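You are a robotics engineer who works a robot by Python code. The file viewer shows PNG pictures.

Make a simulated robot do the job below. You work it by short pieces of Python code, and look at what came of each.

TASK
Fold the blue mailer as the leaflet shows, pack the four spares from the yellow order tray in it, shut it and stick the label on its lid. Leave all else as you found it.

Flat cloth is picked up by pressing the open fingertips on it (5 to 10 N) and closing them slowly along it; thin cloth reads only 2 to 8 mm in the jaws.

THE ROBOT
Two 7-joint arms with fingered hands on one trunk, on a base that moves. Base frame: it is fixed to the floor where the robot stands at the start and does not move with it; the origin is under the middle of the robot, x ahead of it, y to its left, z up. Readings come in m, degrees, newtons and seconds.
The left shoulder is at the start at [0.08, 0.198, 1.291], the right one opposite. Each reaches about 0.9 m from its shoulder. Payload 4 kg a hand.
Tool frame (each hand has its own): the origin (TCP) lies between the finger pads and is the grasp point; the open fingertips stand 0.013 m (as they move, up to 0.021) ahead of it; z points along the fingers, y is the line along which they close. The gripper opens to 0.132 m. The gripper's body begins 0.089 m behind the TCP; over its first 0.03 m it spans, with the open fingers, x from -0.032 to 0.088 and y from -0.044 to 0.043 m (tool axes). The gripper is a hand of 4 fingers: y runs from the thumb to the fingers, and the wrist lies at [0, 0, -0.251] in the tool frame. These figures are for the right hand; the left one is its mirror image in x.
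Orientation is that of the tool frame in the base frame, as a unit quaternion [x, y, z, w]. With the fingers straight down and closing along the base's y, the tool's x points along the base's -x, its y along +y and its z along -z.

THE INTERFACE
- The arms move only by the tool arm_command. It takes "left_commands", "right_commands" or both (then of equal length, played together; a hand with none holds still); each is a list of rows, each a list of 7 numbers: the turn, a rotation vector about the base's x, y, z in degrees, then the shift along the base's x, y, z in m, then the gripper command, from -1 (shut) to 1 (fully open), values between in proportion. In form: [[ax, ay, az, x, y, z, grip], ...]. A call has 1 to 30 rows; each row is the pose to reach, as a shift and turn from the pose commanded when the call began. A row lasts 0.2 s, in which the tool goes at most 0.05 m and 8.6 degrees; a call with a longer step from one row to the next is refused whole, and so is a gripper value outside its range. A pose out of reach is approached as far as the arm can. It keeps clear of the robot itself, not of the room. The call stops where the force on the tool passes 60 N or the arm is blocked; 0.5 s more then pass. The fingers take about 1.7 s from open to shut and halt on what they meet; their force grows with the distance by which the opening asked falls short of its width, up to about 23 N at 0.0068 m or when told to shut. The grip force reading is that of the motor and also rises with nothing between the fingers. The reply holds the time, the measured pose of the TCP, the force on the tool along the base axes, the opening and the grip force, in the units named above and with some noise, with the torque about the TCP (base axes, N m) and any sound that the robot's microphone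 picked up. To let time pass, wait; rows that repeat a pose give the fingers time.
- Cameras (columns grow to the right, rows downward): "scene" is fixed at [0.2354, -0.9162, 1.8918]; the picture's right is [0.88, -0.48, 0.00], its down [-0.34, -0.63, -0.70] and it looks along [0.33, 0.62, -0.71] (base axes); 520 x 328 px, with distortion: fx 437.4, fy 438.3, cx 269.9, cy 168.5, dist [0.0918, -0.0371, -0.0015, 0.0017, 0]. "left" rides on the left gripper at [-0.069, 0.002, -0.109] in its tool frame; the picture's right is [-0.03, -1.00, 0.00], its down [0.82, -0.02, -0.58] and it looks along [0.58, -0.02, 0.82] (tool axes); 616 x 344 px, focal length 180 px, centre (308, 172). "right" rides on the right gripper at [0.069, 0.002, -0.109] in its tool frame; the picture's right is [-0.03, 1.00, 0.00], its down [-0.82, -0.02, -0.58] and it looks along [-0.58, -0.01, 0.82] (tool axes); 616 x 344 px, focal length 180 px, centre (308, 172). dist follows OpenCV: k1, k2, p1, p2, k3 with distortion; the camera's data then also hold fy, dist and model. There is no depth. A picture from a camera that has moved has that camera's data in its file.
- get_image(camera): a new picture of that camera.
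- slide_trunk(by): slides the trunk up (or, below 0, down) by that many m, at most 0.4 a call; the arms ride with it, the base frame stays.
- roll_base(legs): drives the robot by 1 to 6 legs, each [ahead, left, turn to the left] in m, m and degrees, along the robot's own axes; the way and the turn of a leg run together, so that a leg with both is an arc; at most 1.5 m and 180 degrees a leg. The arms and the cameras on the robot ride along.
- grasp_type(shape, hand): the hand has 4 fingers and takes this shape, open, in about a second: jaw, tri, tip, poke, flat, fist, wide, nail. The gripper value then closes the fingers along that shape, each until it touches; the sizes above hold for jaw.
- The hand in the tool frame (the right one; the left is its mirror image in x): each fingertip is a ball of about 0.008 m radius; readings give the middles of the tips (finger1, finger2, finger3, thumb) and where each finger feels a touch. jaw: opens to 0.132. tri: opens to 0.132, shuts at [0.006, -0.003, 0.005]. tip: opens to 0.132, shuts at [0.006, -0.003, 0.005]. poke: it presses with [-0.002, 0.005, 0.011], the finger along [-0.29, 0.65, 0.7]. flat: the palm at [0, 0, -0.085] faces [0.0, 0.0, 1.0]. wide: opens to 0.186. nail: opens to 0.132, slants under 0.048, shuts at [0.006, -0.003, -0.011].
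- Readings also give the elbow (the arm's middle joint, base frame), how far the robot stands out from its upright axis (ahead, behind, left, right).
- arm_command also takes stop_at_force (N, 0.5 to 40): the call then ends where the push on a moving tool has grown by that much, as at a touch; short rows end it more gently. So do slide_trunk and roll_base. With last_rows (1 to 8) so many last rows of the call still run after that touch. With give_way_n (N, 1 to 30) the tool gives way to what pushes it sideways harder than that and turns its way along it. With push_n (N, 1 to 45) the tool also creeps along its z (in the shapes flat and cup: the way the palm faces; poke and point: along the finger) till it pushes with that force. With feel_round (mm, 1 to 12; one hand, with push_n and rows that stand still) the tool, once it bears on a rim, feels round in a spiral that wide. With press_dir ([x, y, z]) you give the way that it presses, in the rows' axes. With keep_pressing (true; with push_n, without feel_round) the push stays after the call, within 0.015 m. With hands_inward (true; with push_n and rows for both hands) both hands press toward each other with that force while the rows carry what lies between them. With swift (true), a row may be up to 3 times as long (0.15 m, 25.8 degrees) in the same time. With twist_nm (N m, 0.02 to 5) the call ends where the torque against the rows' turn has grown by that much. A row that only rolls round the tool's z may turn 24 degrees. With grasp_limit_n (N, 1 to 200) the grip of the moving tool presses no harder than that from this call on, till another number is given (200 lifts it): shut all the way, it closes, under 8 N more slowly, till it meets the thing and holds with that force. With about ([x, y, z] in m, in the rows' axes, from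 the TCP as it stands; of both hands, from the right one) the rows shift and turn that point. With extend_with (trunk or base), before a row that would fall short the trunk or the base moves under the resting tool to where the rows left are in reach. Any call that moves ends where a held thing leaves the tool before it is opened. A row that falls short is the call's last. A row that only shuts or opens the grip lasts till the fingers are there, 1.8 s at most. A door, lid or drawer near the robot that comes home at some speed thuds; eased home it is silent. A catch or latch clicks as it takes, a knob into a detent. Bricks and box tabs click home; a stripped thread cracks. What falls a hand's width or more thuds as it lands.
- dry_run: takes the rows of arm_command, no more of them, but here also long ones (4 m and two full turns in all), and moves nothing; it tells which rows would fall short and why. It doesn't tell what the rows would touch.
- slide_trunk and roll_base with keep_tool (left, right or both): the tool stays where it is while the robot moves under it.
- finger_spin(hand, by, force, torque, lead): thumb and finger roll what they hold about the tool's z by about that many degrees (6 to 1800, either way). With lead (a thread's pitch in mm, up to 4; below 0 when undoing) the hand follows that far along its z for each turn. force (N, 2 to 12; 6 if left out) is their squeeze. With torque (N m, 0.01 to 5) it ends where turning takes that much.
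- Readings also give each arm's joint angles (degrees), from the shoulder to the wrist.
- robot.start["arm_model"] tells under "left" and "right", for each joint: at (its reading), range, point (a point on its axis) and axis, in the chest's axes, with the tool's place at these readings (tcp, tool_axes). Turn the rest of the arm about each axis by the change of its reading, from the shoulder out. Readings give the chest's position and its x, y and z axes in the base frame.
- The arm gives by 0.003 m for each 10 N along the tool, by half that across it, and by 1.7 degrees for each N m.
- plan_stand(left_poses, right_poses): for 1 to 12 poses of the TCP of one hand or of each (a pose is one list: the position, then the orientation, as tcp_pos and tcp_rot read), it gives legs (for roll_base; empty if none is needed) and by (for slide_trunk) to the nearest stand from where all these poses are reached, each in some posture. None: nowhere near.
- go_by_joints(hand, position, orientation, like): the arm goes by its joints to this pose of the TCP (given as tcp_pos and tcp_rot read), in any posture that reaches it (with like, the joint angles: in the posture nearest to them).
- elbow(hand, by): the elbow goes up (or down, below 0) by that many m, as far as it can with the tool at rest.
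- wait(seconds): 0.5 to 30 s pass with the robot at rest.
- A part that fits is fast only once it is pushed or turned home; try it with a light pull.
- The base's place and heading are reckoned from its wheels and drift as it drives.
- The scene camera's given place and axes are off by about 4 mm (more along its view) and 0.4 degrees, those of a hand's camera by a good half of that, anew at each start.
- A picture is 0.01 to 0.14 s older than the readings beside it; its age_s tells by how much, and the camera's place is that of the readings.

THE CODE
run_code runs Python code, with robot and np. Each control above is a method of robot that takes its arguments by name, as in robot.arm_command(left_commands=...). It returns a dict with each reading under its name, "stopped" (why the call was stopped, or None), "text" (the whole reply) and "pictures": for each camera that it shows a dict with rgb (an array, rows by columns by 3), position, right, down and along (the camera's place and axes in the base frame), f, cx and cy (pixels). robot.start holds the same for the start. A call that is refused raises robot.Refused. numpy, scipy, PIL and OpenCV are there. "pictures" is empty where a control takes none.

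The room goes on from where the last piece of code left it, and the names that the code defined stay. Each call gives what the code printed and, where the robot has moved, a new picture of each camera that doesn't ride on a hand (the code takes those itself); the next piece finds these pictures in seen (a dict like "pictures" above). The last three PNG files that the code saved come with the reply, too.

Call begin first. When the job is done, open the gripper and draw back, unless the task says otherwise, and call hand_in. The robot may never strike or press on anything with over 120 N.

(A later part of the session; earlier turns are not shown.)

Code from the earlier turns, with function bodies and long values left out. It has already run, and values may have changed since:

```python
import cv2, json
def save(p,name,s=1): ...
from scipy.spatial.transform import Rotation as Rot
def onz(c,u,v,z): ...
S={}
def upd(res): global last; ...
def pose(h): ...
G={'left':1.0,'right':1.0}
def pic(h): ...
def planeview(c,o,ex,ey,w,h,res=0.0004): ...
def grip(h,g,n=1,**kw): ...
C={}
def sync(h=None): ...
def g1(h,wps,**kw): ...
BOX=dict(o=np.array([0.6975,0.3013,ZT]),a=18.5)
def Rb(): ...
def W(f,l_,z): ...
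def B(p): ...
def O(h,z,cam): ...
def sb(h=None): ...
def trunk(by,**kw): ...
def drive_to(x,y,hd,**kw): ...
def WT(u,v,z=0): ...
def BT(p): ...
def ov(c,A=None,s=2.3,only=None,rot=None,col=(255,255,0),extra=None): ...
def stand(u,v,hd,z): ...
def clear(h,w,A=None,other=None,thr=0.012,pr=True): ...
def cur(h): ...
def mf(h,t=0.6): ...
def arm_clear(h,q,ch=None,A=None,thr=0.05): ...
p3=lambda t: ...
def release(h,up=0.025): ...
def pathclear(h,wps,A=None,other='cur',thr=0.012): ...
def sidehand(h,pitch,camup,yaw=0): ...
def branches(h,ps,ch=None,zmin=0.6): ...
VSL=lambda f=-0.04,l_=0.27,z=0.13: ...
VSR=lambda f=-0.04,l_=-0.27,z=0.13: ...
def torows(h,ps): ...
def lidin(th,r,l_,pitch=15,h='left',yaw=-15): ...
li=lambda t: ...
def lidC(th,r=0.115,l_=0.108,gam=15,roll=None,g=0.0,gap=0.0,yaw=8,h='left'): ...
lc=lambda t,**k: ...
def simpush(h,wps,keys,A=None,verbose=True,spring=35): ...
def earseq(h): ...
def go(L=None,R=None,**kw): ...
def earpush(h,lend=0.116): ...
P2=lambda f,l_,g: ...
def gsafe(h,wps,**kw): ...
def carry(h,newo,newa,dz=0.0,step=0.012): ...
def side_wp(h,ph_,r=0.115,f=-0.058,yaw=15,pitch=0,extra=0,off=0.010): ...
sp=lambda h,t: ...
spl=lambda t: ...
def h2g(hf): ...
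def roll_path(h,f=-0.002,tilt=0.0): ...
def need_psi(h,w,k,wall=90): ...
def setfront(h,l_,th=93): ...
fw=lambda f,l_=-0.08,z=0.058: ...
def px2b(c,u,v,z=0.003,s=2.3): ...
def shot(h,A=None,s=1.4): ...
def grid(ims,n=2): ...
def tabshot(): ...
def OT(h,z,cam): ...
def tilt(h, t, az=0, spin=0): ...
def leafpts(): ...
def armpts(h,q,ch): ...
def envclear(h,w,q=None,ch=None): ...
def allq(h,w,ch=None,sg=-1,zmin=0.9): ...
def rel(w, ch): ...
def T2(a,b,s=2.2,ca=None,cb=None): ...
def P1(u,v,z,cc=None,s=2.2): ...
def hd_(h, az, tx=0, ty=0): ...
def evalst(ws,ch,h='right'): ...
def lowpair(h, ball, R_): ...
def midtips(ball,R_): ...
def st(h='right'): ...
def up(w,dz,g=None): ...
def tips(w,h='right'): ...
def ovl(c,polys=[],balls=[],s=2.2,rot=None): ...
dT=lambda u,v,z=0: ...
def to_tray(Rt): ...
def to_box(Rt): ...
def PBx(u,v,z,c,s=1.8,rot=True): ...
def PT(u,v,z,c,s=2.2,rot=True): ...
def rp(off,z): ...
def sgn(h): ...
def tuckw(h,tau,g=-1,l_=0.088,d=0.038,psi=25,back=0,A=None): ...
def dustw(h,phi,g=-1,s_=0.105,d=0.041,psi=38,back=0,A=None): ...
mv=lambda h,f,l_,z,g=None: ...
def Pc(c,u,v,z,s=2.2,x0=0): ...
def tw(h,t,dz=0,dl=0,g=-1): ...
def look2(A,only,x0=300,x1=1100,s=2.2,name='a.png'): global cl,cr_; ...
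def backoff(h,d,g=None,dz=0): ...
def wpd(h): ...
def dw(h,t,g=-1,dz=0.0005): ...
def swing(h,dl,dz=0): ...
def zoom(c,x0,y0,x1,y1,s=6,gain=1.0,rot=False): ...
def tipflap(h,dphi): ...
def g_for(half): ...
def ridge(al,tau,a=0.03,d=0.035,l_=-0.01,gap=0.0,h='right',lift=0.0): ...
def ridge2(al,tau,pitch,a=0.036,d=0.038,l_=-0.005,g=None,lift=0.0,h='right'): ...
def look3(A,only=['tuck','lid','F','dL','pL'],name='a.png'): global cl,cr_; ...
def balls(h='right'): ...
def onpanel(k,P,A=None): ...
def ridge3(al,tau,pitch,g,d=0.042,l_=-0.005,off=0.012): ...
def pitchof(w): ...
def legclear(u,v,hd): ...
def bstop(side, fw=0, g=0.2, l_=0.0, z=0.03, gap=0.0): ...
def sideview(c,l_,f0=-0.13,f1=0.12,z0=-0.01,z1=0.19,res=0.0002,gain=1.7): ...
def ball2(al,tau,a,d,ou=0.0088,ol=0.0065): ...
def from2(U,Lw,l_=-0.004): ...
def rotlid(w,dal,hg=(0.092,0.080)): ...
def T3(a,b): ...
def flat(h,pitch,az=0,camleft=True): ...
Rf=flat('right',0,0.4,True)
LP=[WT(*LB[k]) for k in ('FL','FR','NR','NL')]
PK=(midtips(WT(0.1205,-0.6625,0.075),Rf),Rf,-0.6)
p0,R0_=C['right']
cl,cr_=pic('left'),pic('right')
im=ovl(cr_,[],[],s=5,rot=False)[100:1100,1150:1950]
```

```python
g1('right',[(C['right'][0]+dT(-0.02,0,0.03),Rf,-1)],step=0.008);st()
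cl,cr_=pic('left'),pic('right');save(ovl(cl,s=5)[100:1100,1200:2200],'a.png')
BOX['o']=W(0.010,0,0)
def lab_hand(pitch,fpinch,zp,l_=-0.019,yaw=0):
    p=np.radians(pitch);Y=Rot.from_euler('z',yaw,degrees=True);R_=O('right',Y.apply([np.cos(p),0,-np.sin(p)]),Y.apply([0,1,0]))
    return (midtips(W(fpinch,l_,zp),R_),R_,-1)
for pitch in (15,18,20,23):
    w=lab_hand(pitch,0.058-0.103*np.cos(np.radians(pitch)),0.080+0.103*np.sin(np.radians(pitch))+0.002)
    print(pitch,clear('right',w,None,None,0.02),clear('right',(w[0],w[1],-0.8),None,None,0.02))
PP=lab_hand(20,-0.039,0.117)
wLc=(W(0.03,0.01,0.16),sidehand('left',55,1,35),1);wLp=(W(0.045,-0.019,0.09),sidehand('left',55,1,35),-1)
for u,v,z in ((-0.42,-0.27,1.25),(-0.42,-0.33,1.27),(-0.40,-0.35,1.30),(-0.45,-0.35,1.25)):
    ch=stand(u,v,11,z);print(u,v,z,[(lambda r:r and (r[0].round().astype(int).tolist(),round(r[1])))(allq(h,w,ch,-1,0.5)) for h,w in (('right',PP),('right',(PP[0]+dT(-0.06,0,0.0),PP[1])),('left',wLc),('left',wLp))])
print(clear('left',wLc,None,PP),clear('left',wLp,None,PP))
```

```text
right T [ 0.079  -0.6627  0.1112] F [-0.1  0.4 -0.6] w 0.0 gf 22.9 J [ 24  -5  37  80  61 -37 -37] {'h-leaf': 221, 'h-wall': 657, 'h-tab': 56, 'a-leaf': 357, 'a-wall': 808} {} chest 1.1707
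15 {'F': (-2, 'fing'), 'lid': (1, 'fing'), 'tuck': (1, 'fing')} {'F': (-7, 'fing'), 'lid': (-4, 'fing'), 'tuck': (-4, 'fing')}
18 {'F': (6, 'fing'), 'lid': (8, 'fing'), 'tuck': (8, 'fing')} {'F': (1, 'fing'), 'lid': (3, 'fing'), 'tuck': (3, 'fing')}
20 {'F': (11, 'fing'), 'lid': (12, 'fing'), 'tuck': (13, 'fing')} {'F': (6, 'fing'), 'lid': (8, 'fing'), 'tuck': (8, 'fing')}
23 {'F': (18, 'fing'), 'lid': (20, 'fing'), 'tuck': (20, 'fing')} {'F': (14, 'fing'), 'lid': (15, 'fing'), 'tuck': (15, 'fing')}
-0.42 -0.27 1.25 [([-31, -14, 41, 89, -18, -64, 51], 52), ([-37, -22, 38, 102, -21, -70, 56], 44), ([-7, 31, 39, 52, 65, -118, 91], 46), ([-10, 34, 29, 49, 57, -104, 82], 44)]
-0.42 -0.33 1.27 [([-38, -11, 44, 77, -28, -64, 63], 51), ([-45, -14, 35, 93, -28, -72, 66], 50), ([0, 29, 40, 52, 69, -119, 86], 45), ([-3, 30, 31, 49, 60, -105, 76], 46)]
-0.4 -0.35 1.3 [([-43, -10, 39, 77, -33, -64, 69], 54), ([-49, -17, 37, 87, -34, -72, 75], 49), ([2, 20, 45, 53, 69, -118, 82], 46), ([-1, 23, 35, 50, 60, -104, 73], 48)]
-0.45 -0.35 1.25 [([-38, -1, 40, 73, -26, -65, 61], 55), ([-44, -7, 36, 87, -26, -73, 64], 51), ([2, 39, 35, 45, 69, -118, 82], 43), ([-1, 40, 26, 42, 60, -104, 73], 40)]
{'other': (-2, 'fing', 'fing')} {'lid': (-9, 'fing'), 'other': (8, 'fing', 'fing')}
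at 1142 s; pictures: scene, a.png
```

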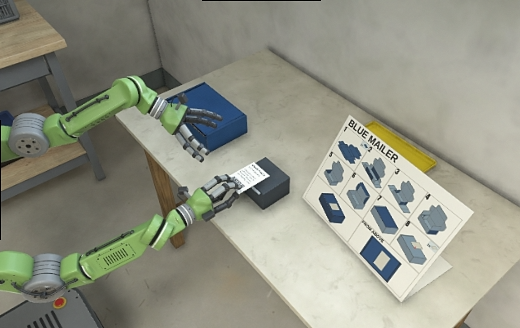

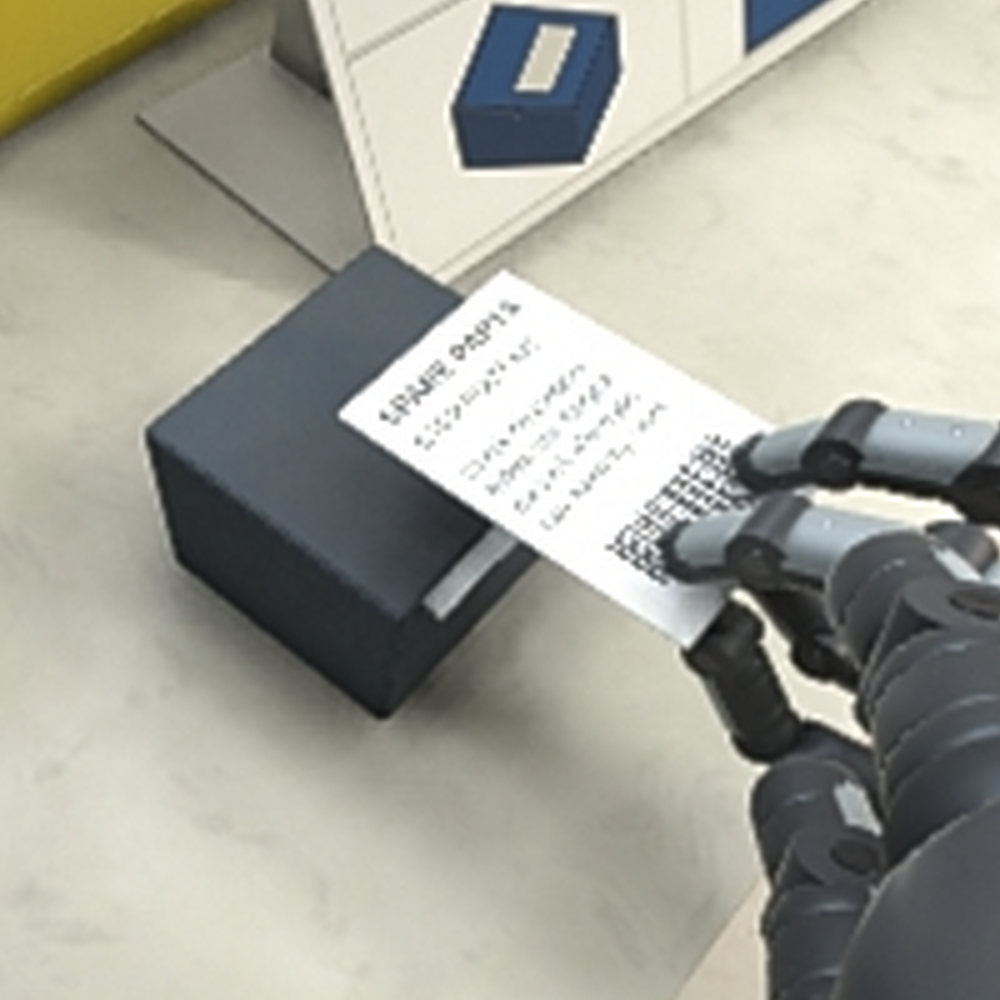

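```python
p,R_=pose('right');LH=[]
for (u,v),dz in (((338,413),-0.003),((502,269),-0.003),((686,648),0)):
    q=onz(cl,(u+1200+.5)/5-.5,(v+100+.5)/5-.5,p[2]+dz);LH.append(R_.inv().apply(q-p))
print(np.round(LH,4))
chs=stand(-0.42,-0.33,11.1,1.28)
wLc=(W(0.04,0.06,0.20),sidehand('left',55,1,30),1)
wRh=lab_hand(15,-0.05,0.16)
trunk(1.28-S['chest position'][2])
go(L=[(WT(0.05,-0.35,0.28),tilt('left',50,-55),1),rel(wLc,chs)],R=[(WT(0.06,-0.58,0.21),flat('right',10),-1),(WT(0.02,-0.42,0.18),flat('right',15),-1)],step=0.025,astep=4);sb()
p=WT(-0.42,-0.33);drive_to(p[0],p[1],11.1);sb()
go(L=[wLc],R=[wRh],step=0.02,astep=4);sb();print(last.get('right_touch'))
cl,cr_=pic('left'),pic('right');save(grid([ov(cl,s=2,only=['lid','pL','pR','F']),ov(cr_,s=2,only=['lid'],rot=False)],1),'a.png')
```

```text
[[ 0.0379 -0.0031  0.1073]
 [-0.0385 -0.0031  0.1062]
 [ 0.0404  0.0001 -0.0074]]
left box p [-0.1577  0.0851  0.1974] err [1.6 1.6 0.3] 0.2 F [-0.5 -0.7 -0.3] w 0.1319 gf 0.1 J [   5   32   60   19   69 -115   70]
right box p [-0.2257 -0.1511  0.1806] err [-0.5  1.4  0.6] 0.3 F [-0.  -0.7 -0.6] w 0.0 gf 22.7 J [-15 -26  53  88  -8 -50  32]
base [-0.0122, 0.1042, 10.9]
left box p [0.039  0.0577 0.1969] err [0. 0. 0.] 0.0 F [-0.4  0.8 -0.3] w 0.1319 gf 0.0 J [   5   32   60   19   69 -115   70]
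right box p [-0.0265 -0.1803  0.1797] err [0. 0. 0.] 0.0 F [ 0.3  0.5 -0.3] w 0.0 gf 23.0 J [-15 -26  53  88  -8 -50  32]
left box p [0.0391 0.0603 0.2009] err [-0.9  0.3  0.9] 0.2 F [-0.3  0.5  0.1] w 0.1319 gf 0.1 J [   5   33   60   18   70 -115   70]
right box p [-0.0565 -0.0183  0.1612] err [-1.7  0.7 -0.1] 0.2 F [ 1.1 -0.2  0.4] w 0.0 gf 22.9 J [-40 -14  47  80 -32 -63  64]
[[0.0191, 0.0012, 0.0038], [-0.0186, 0.001, 0.0043], [-0.0181, 0.0002, 0.0048], [0.0182, 0.0001, 0.0034]]
at 1153 s; pictures: scene, a.png
```

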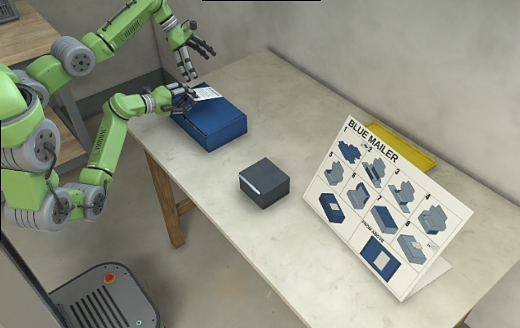

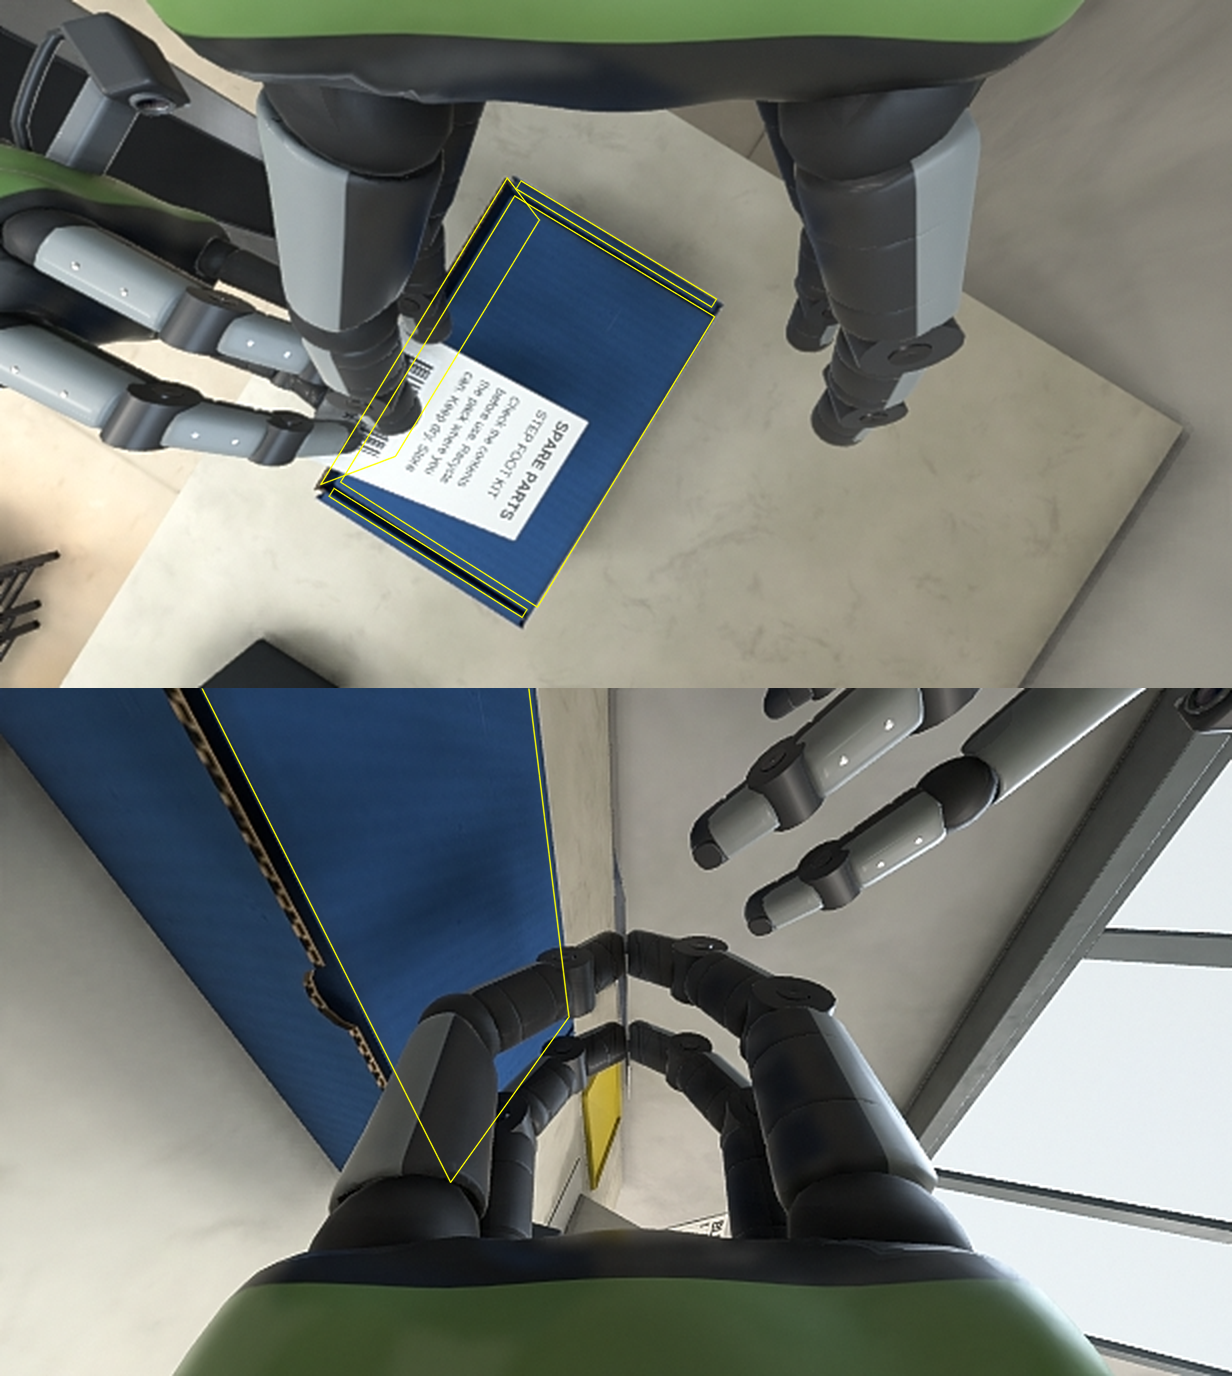

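```python
def topb(c,z,res=0.0003,f0=-0.11,f1=0.11,l0=-0.16,l1=0.16,gain=1.3,rect=None):
    im=planeview(c,W(f1,l1,z),Rb().apply([0,-1,0]),Rb().apply([-1,0,0]),l1-l0,f1-f0,res)
    im=np.ascontiguousarray((255*np.clip(im/255.*gain,0,1)**0.85).astype(np.uint8))
    for (fa,fb,la,lb),col in (rect or []):
        cv2.rectangle(im,(int((l1-lb)/res),int((f1-fb)/res)),(int((l1-la)/res),int((f1-fa)/res)),col,1)
    return im
RECT=[((-0.085,0.085,-0.133,0.133),(255,255,0)),((-0.058,0.058,-0.058,0.020),(255,0,0))]
q=np.array([PBx(u,v,0.078,cl,2) for u,v in ((514,177),(723,305),(522,628),(316,494))]);print(q)
go(L=[(W(0.06,0.03,0.20),sidehand('left',55,1,25),1)],R=[lab_hand(18,-0.04,0.125)],step=0.01);sb()
cl,cr_=pic('left'),pic('right');save(topb(cl,0.079,rect=RECT),'a.png');save(ovl(cr_,s=4,rot=False)[100:1100,600:1700],'b.png')
```

```text
[[-0.0852  0.1296  0.078 ]
 [ 0.0865  0.1286  0.078 ]
 [ 0.0843 -0.1364  0.078 ]
 [-0.0883 -0.1336  0.078 ]]
left box p [0.0602 0.0313 0.2028] err [0.2 1.3 2.8] 0.2 F [ 0.2 -0.4  0. ] w 0.1319 gf 0.0 J [   3   44   49   15   69 -113   65]
right box p [-0.0479 -0.0205  0.1275] err [-3.1 -1.5  1. ] 0.1 F [-0.4 -0.5  0.1] w 0.0 gf 23.3 J [-39 -12  44  76 -31 -61  64]
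at 1154 s; pictures: scene, a.png, b.png
```

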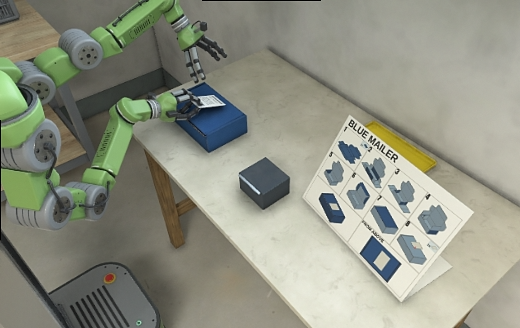

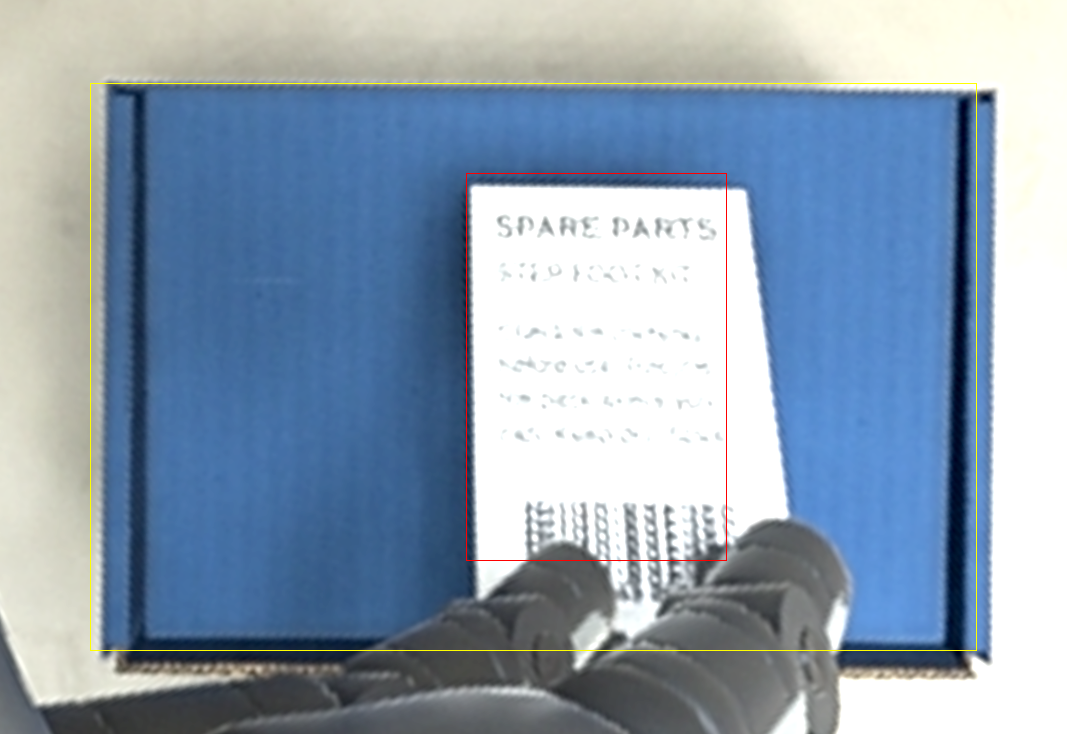

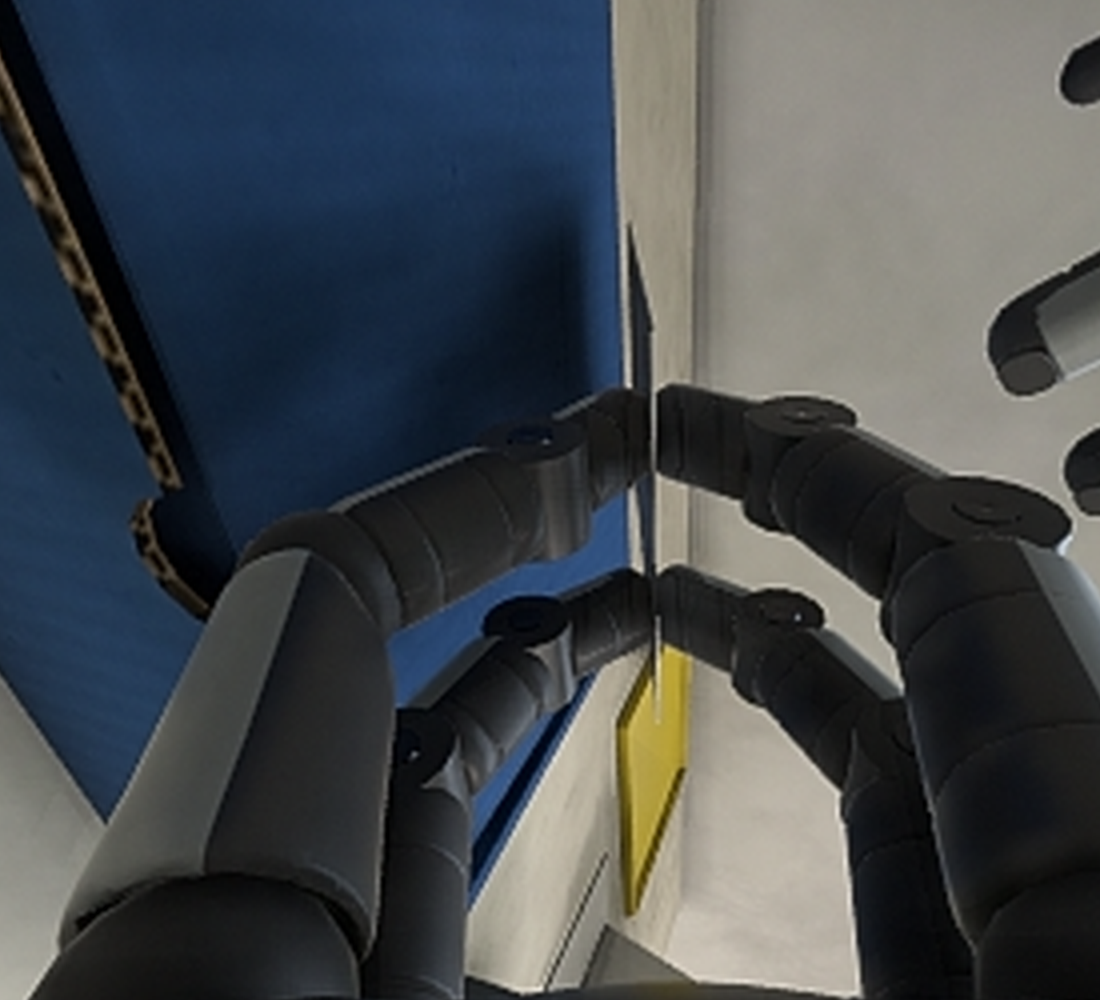

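```python
print(B(cl['position']))
sync();G['right']=-1
# shift the model onto the box as the left camera sees it
BOX['o']=W(-0.0005,-0.005,0);BOX['a']-=0.45
p,R_=C['right'];dR=Rot.from_rotvec(Rb().apply([0,np.radians(-1.5),0]))
far=p+R_.apply([0,-0.003,0.107]);print(B(far))
g1('right',[(far+Rb().apply([0.0035,-0.003,-0.008])+dR.apply(p-far),dR*R_,-1)],step=0.003);sb('right')
p,R_=pose('right');print('far',B(p+R_.apply([0,-0.003,0.107])),'pitch',pitchof(cur('right')),clear('right',cur('right'),None,None,0.02))
cl,cr_=pic('left'),pic('right');save(topb(cl,0.080,rect=RECT),'a.png');save(ovl(cr_,s=4,rot=False)[100:1100,600:1700],'b.png')
```

```text
[0.0589 0.0382 0.3317]
[ 0.0536 -0.0151  0.0915]
right box p [-0.045  -0.0177  0.116 ] err [-0.3  1.1 -0.8] 0.3 F [-0.  -0.1 -0.5] w 0.0 gf 22.2 J [-38 -12  42  76 -35 -58  66]
far [ 0.0566 -0.0168  0.0823] pitch 16.759276747222856 {'F': (5, 'fing'), 'lid': (8, 'fing'), 'tuck': (8, 'fing')}
at 1155 s; pictures: scene, a.png, b.png
```

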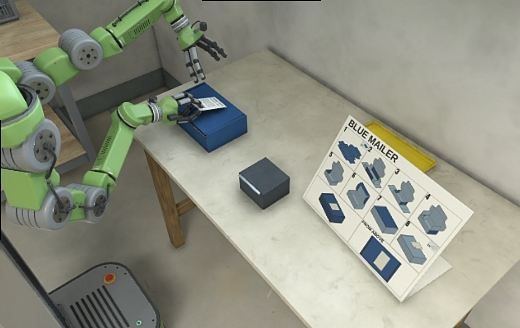

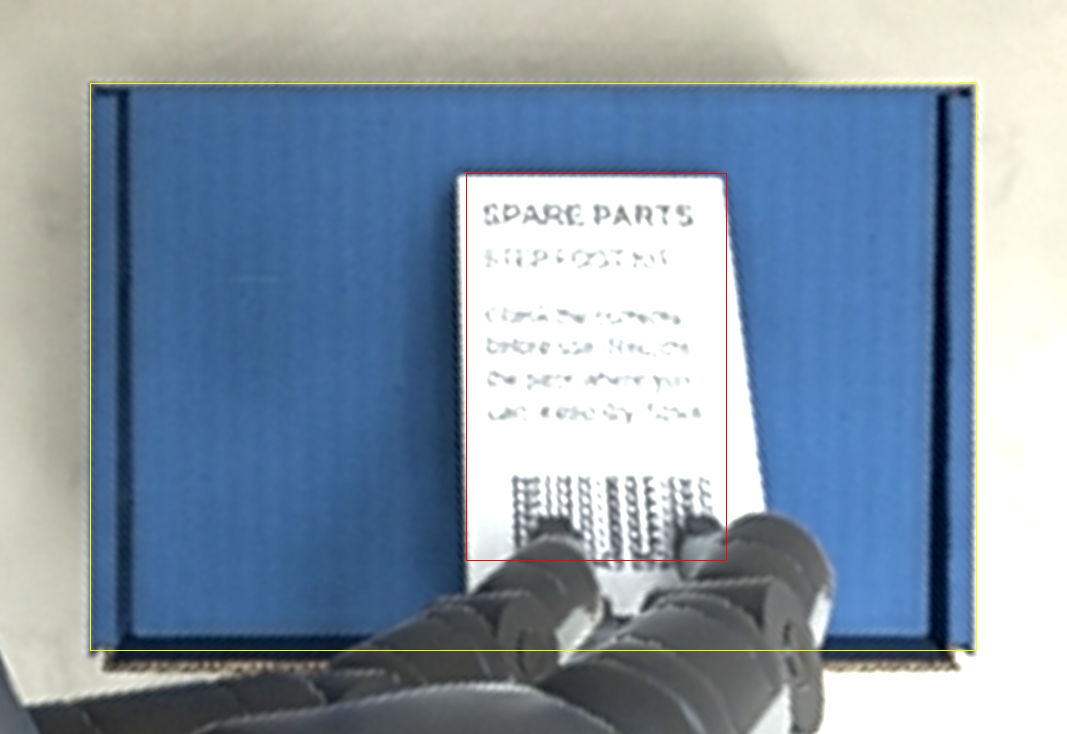

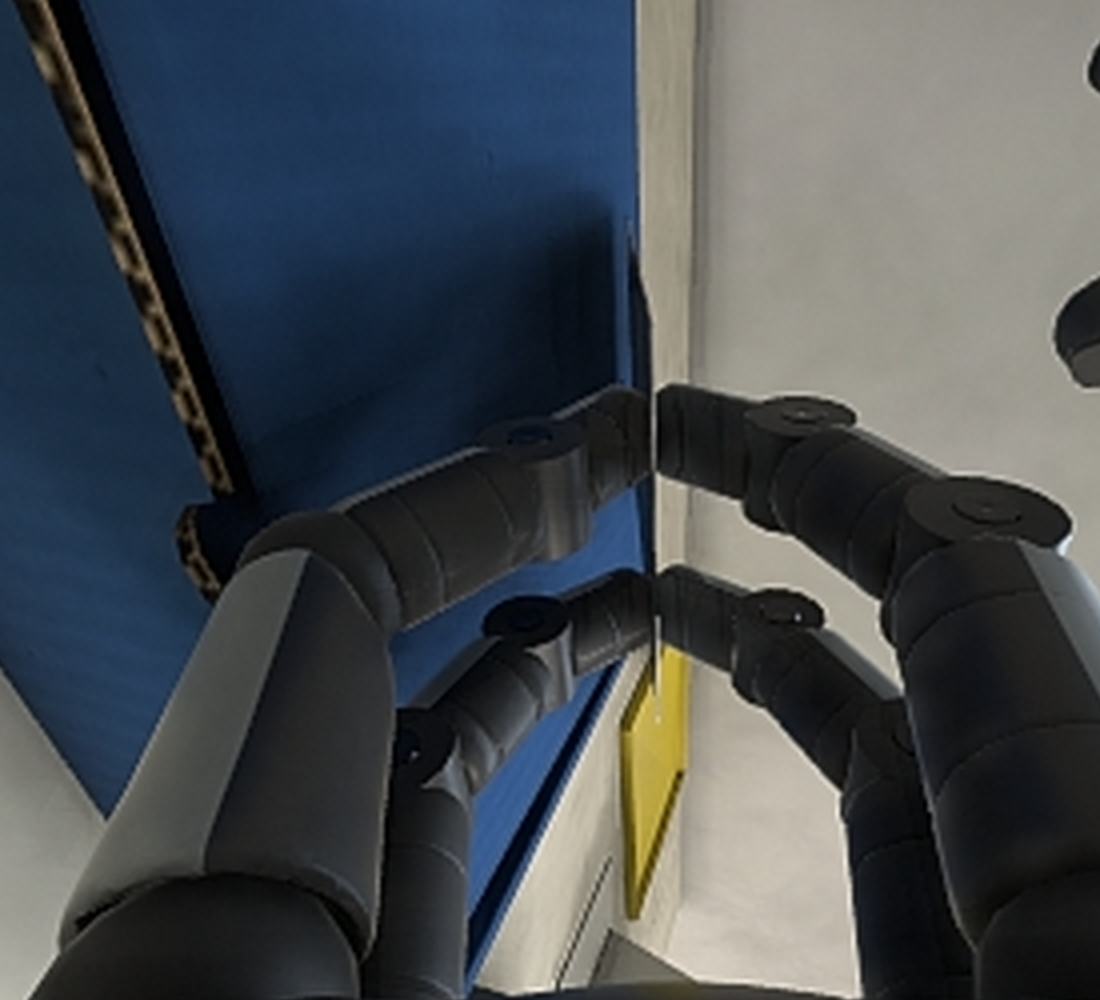

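```python
sync();G['right']=-1
p,R_=C['right'];dR=Rot.from_rotvec(Rb().apply([0,np.radians(2.0),0]));pin=p+R_.apply([0,0,0.005])
g1('right',[(p+Rb().apply([0.001,-0.0023,0]),R_,-1),(pin+Rb().apply([0.001,-0.0023,-0.0005])+dR.apply(p-pin),dR*R_,-1)],step=0.002,astep=0.7);sb('right')
p,R_=pose('right');print('far',B(p+R_.apply([0,-0.003,0.107])),'pitch',pitchof(cur('right')),clear('right',cur('right'),None,None,0.02))
cl,cr_=pic('left'),pic('right');save(topb(cl,0.080,rect=RECT),'a.png')
RL=sidehand('left',55,1,15)
def ltip(f,l_,z,R_=None,g=-1):
    R_=RL if R_ is None else R_
    return (W(f,l_,z)-R_.apply([0.018,0,0.005]),R_,g)
w=ltip(0.057,-0.019,0.089);print(clear('left',w,None,cur('right')),allq('left',w,None,-1,0.5)[:2])
g1('left',[(C['left'][0],C['left'][1],-1)]);g1('left',[ltip(0.060,-0.019,0.14),ltip(0.057,-0.019,0.102)],step=0.015);sb('left');print(balls('left'))
cl,cr_=pic('left'),pic('right');save(grid([ovl(cl,s=4)[300:1100,800:1600],ovl(cr_,s=4,rot=False)[100:900,900:1700]],2),'b.png')
```

```text
right box p [-0.0426 -0.0197  0.117 ] err [1.3 0.3 1.3] 0.2 F [-0.2  0.7 -0.5] w 0.0 gf 22.9 J [-38 -12  44  76 -32 -60  64]
far [ 0.0578 -0.0189  0.0799] pitch 18.684475056757552 {'F': (7, 'fing'), 'lid': (10, 'fing'), 'tuck': (10, 'fing')}
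{'lid': (2, 'fing'), 'other': (32, 'fing', 'fing')} (array([  -2.4427,   53.0468,   16.6837,   28.2695,   66.3533, -104.9441,   51.6982]), np.float64(26.269530917825108))
left box p [ 0.059  -0.0312  0.1145] err [-1.1 -0.8 -1.9] 0.3 F [ 0.1 -0.7 -0.2] w 0.0001 gf 22.9 J [  -3   51   28   18   65 -103   51]
[[ 0.0669 -0.0469  0.1211]
 [ 0.0599 -0.0178  0.1006]
 [ 0.0501 -0.0212  0.1002]
 [ 0.0592 -0.0502  0.1219]]
at 1165 s; pictures: scene, a.png, b.png
```

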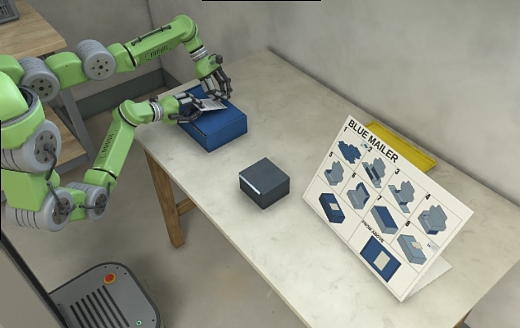

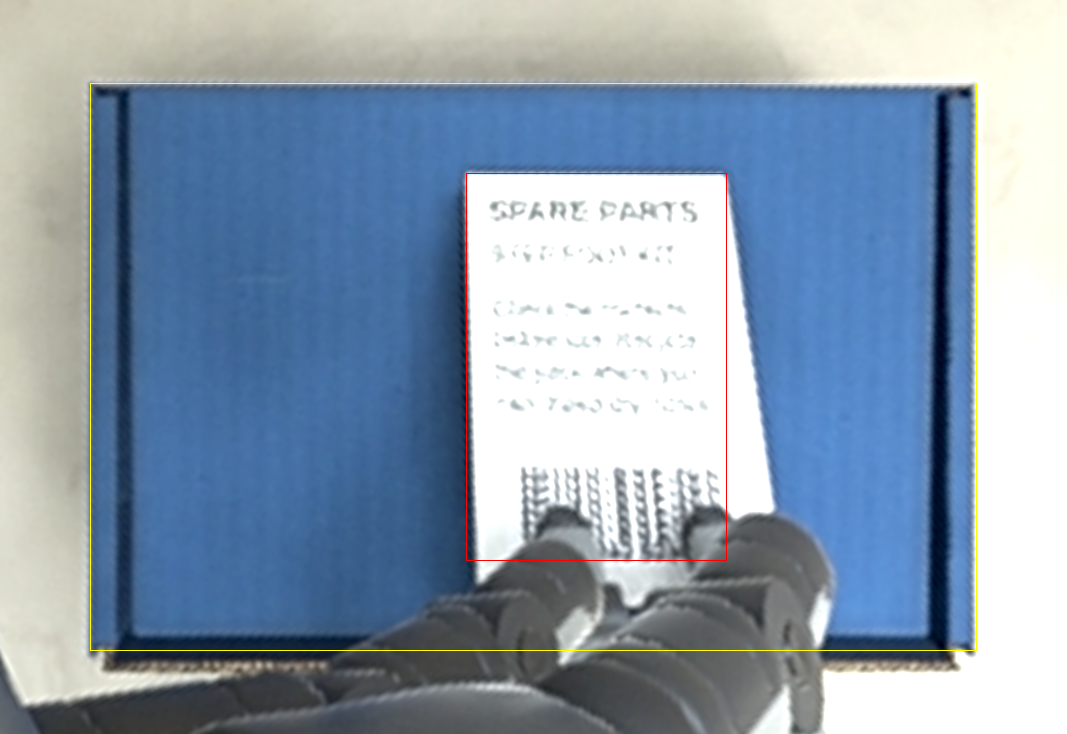

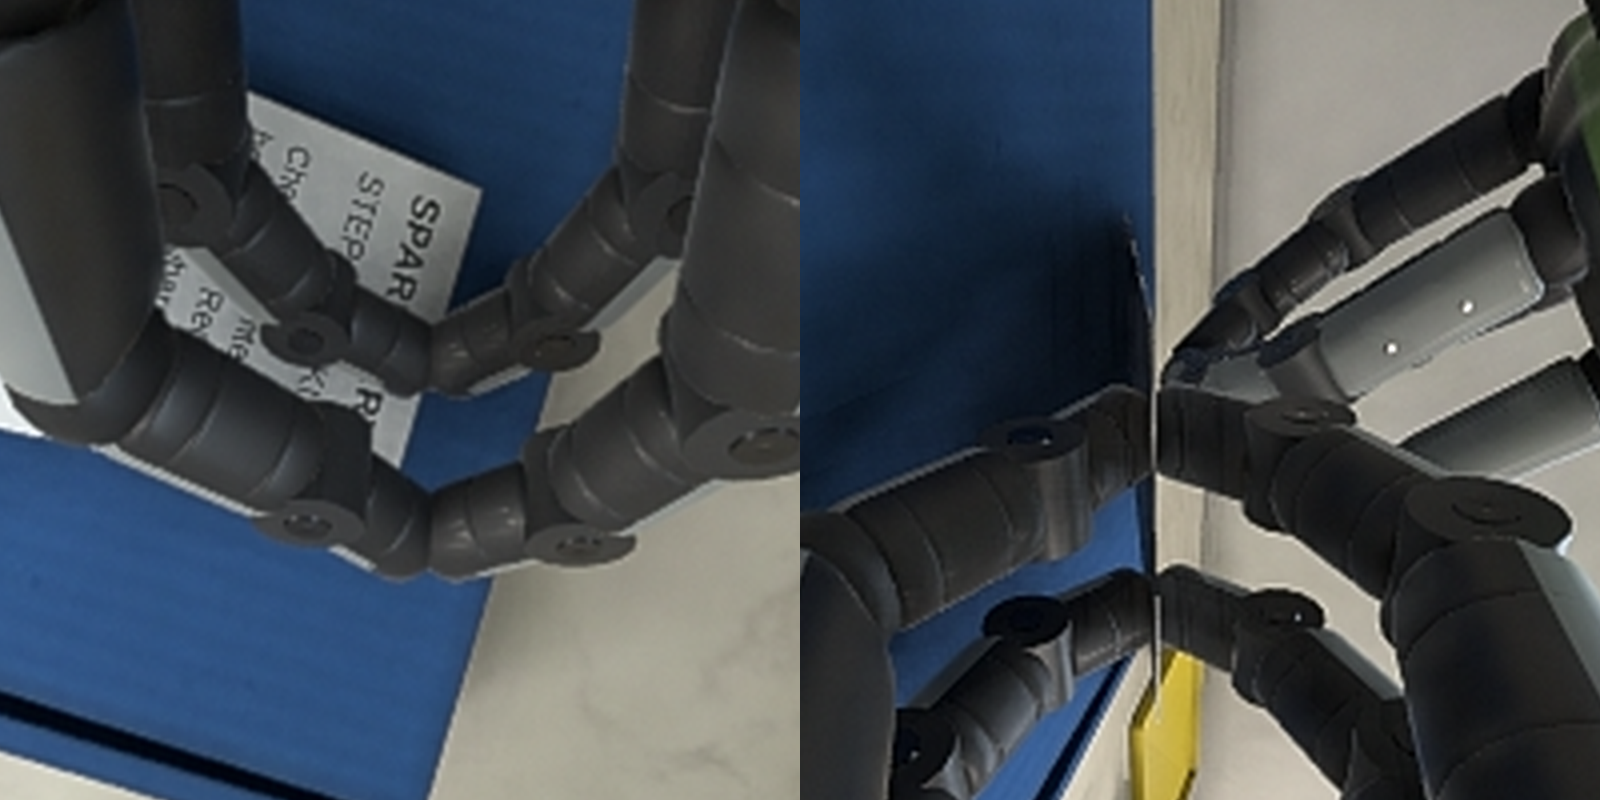

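```python
sync('left');G['left']=-1
g1('left',[mv('left',0.0025,0,-0.004)],step=0.002)
gsafe('left',[mv('left',0,0,-0.012)],step=0.001,stop_at_force=1.5);print(mf('left',1.0),last.get('left_touch'));print(balls('left'))
cl,cr_=pic('left'),pic('right');save(grid([ovl(cl,s=4)[300:1100,800:1600],ovl(cr_,s=4,rot=False)[100:900,900:1700]],2),'b.png')
```

```text
>> stopped in row 9 (left hand): the force on the tool changed by as much as was asked; the commanded pose now lies on the row's line, as far along as the tool got
[ 0.3 -0.2  0.4] None
[[ 0.068  -0.0473  0.1105]
 [ 0.0611 -0.0181  0.09  ]
 [ 0.0522 -0.0209  0.0895]
 [ 0.0603 -0.0505  0.1113]]
at 1170 s; pictures: scene, b.png
```

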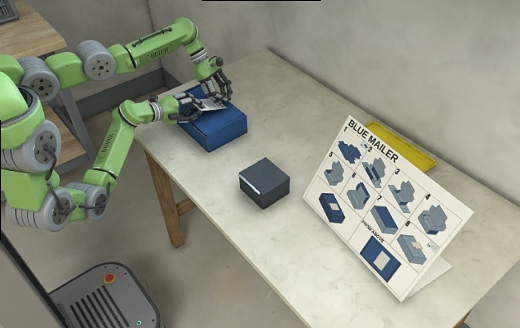

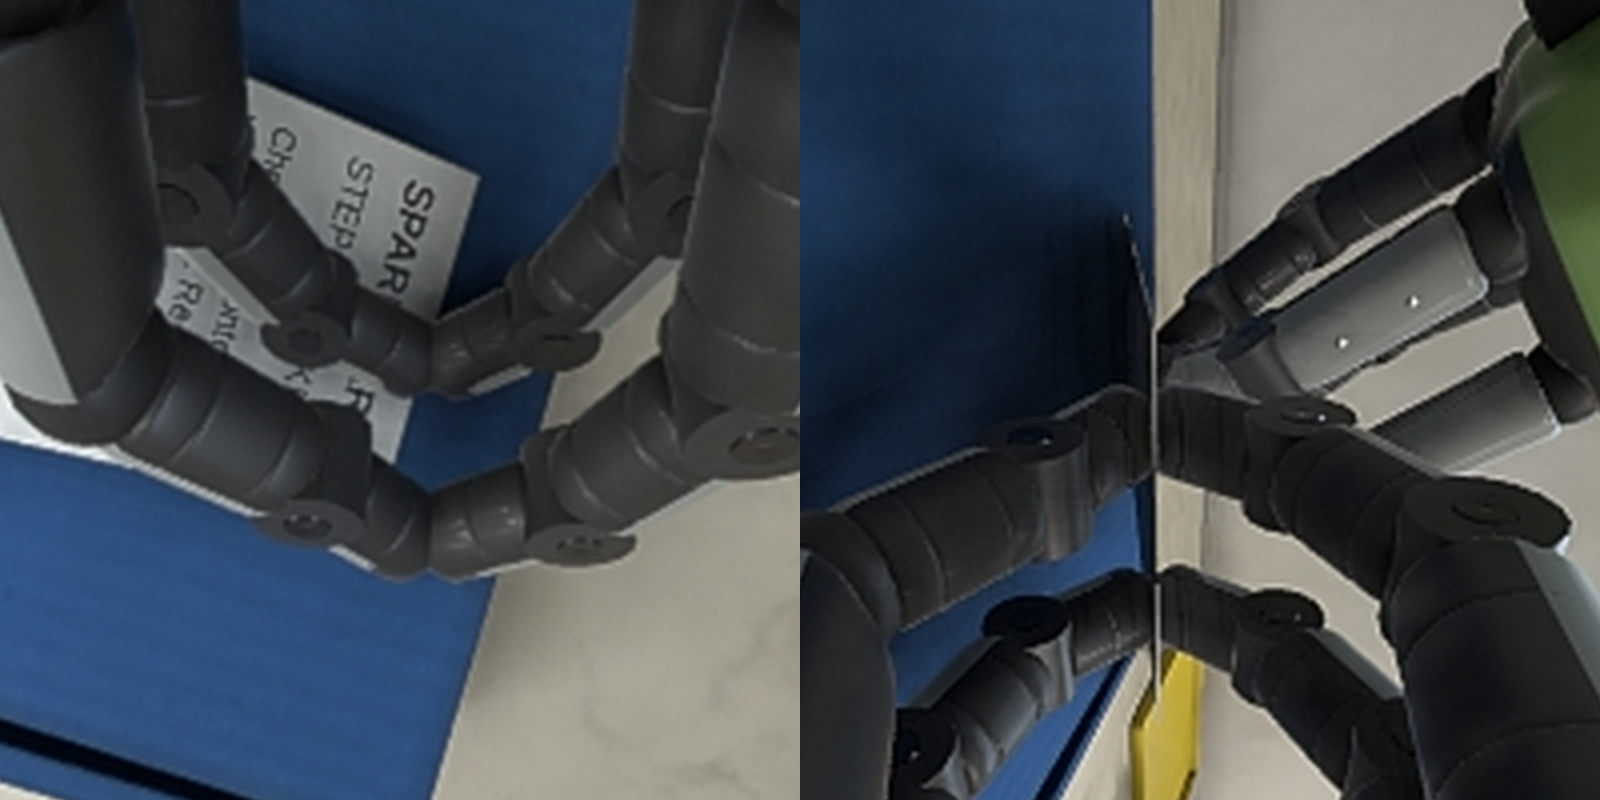

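```python
for i in range(4):
    g1('left',[mv('left',0,0,-0.0008)],step=0.001,check=False);F=mf('left',1.2);print(F,last.get('left_touch'),balls('left')[2].round(4))
    if F[2]>1.3: break
cl,cr_=pic('left'),pic('right');save(grid([ovl(cl,s=4)[300:1100,800:1600],ovl(cr_,s=4,rot=False)[100:900,900:1700]],2),'b.png')
```

```text
[ 0.3 -0.4  1.9] None [ 0.0524 -0.0207  0.0891]
at 1171 s; pictures: scene, b.png
```

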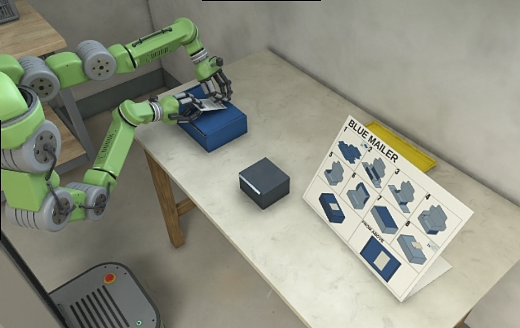

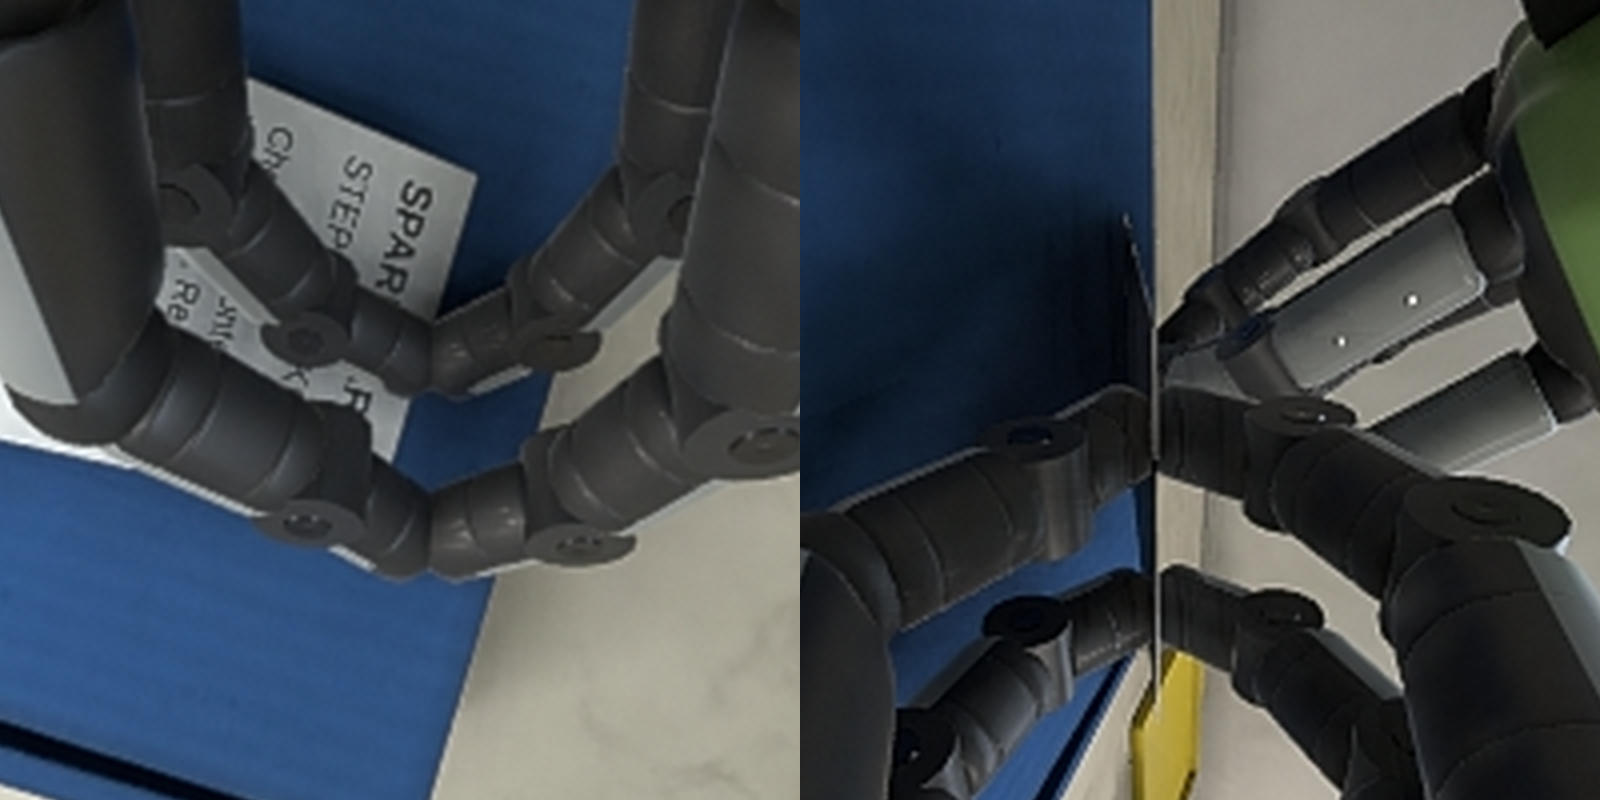

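```python
sync('right');p,R_=C['right']
gsafe('right',[(p+[0,0,0.002],R_,-0.85)]);upd(robot.wait(seconds=0.8));ca=pic('right')
gsafe('right',[(p+[0,0,0.002]-R_.apply([0,0,0.012]),R_,-0.85),(p+[0,0,0.002]-R_.apply([0,0,0.04]),R_,-0.85)],step=0.003);upd(robot.wait(seconds=1));sb()
cl,cr_=pic('left'),pic('right');save(topb(cl,0.080,rect=RECT),'a.png');save(grid([ovl(ca,s=4,rot=False)[100:900,900:1700],ovl(cr_,s=4,rot=False)[100:900,900:1700]],2),'b.png')
```

```text
left box p [ 0.0602 -0.0314  0.1034] err [0.  0.2 0.4] 0.1 F [0.2 0.6 3.5] w 0.0001 gf 22.6 J [  -3   52   26   18   64 -102   49]
right box p [-0.0809 -0.0202  0.1311] err [-0.1 -0.1 -0.9] 0.0 F [ 0.5 -0.6  1.2] w 0.0105 gf 0.1 J [-42 -19  48  81 -31 -66  66]
at 1177 s; pictures: scene, a.png, b.png
```

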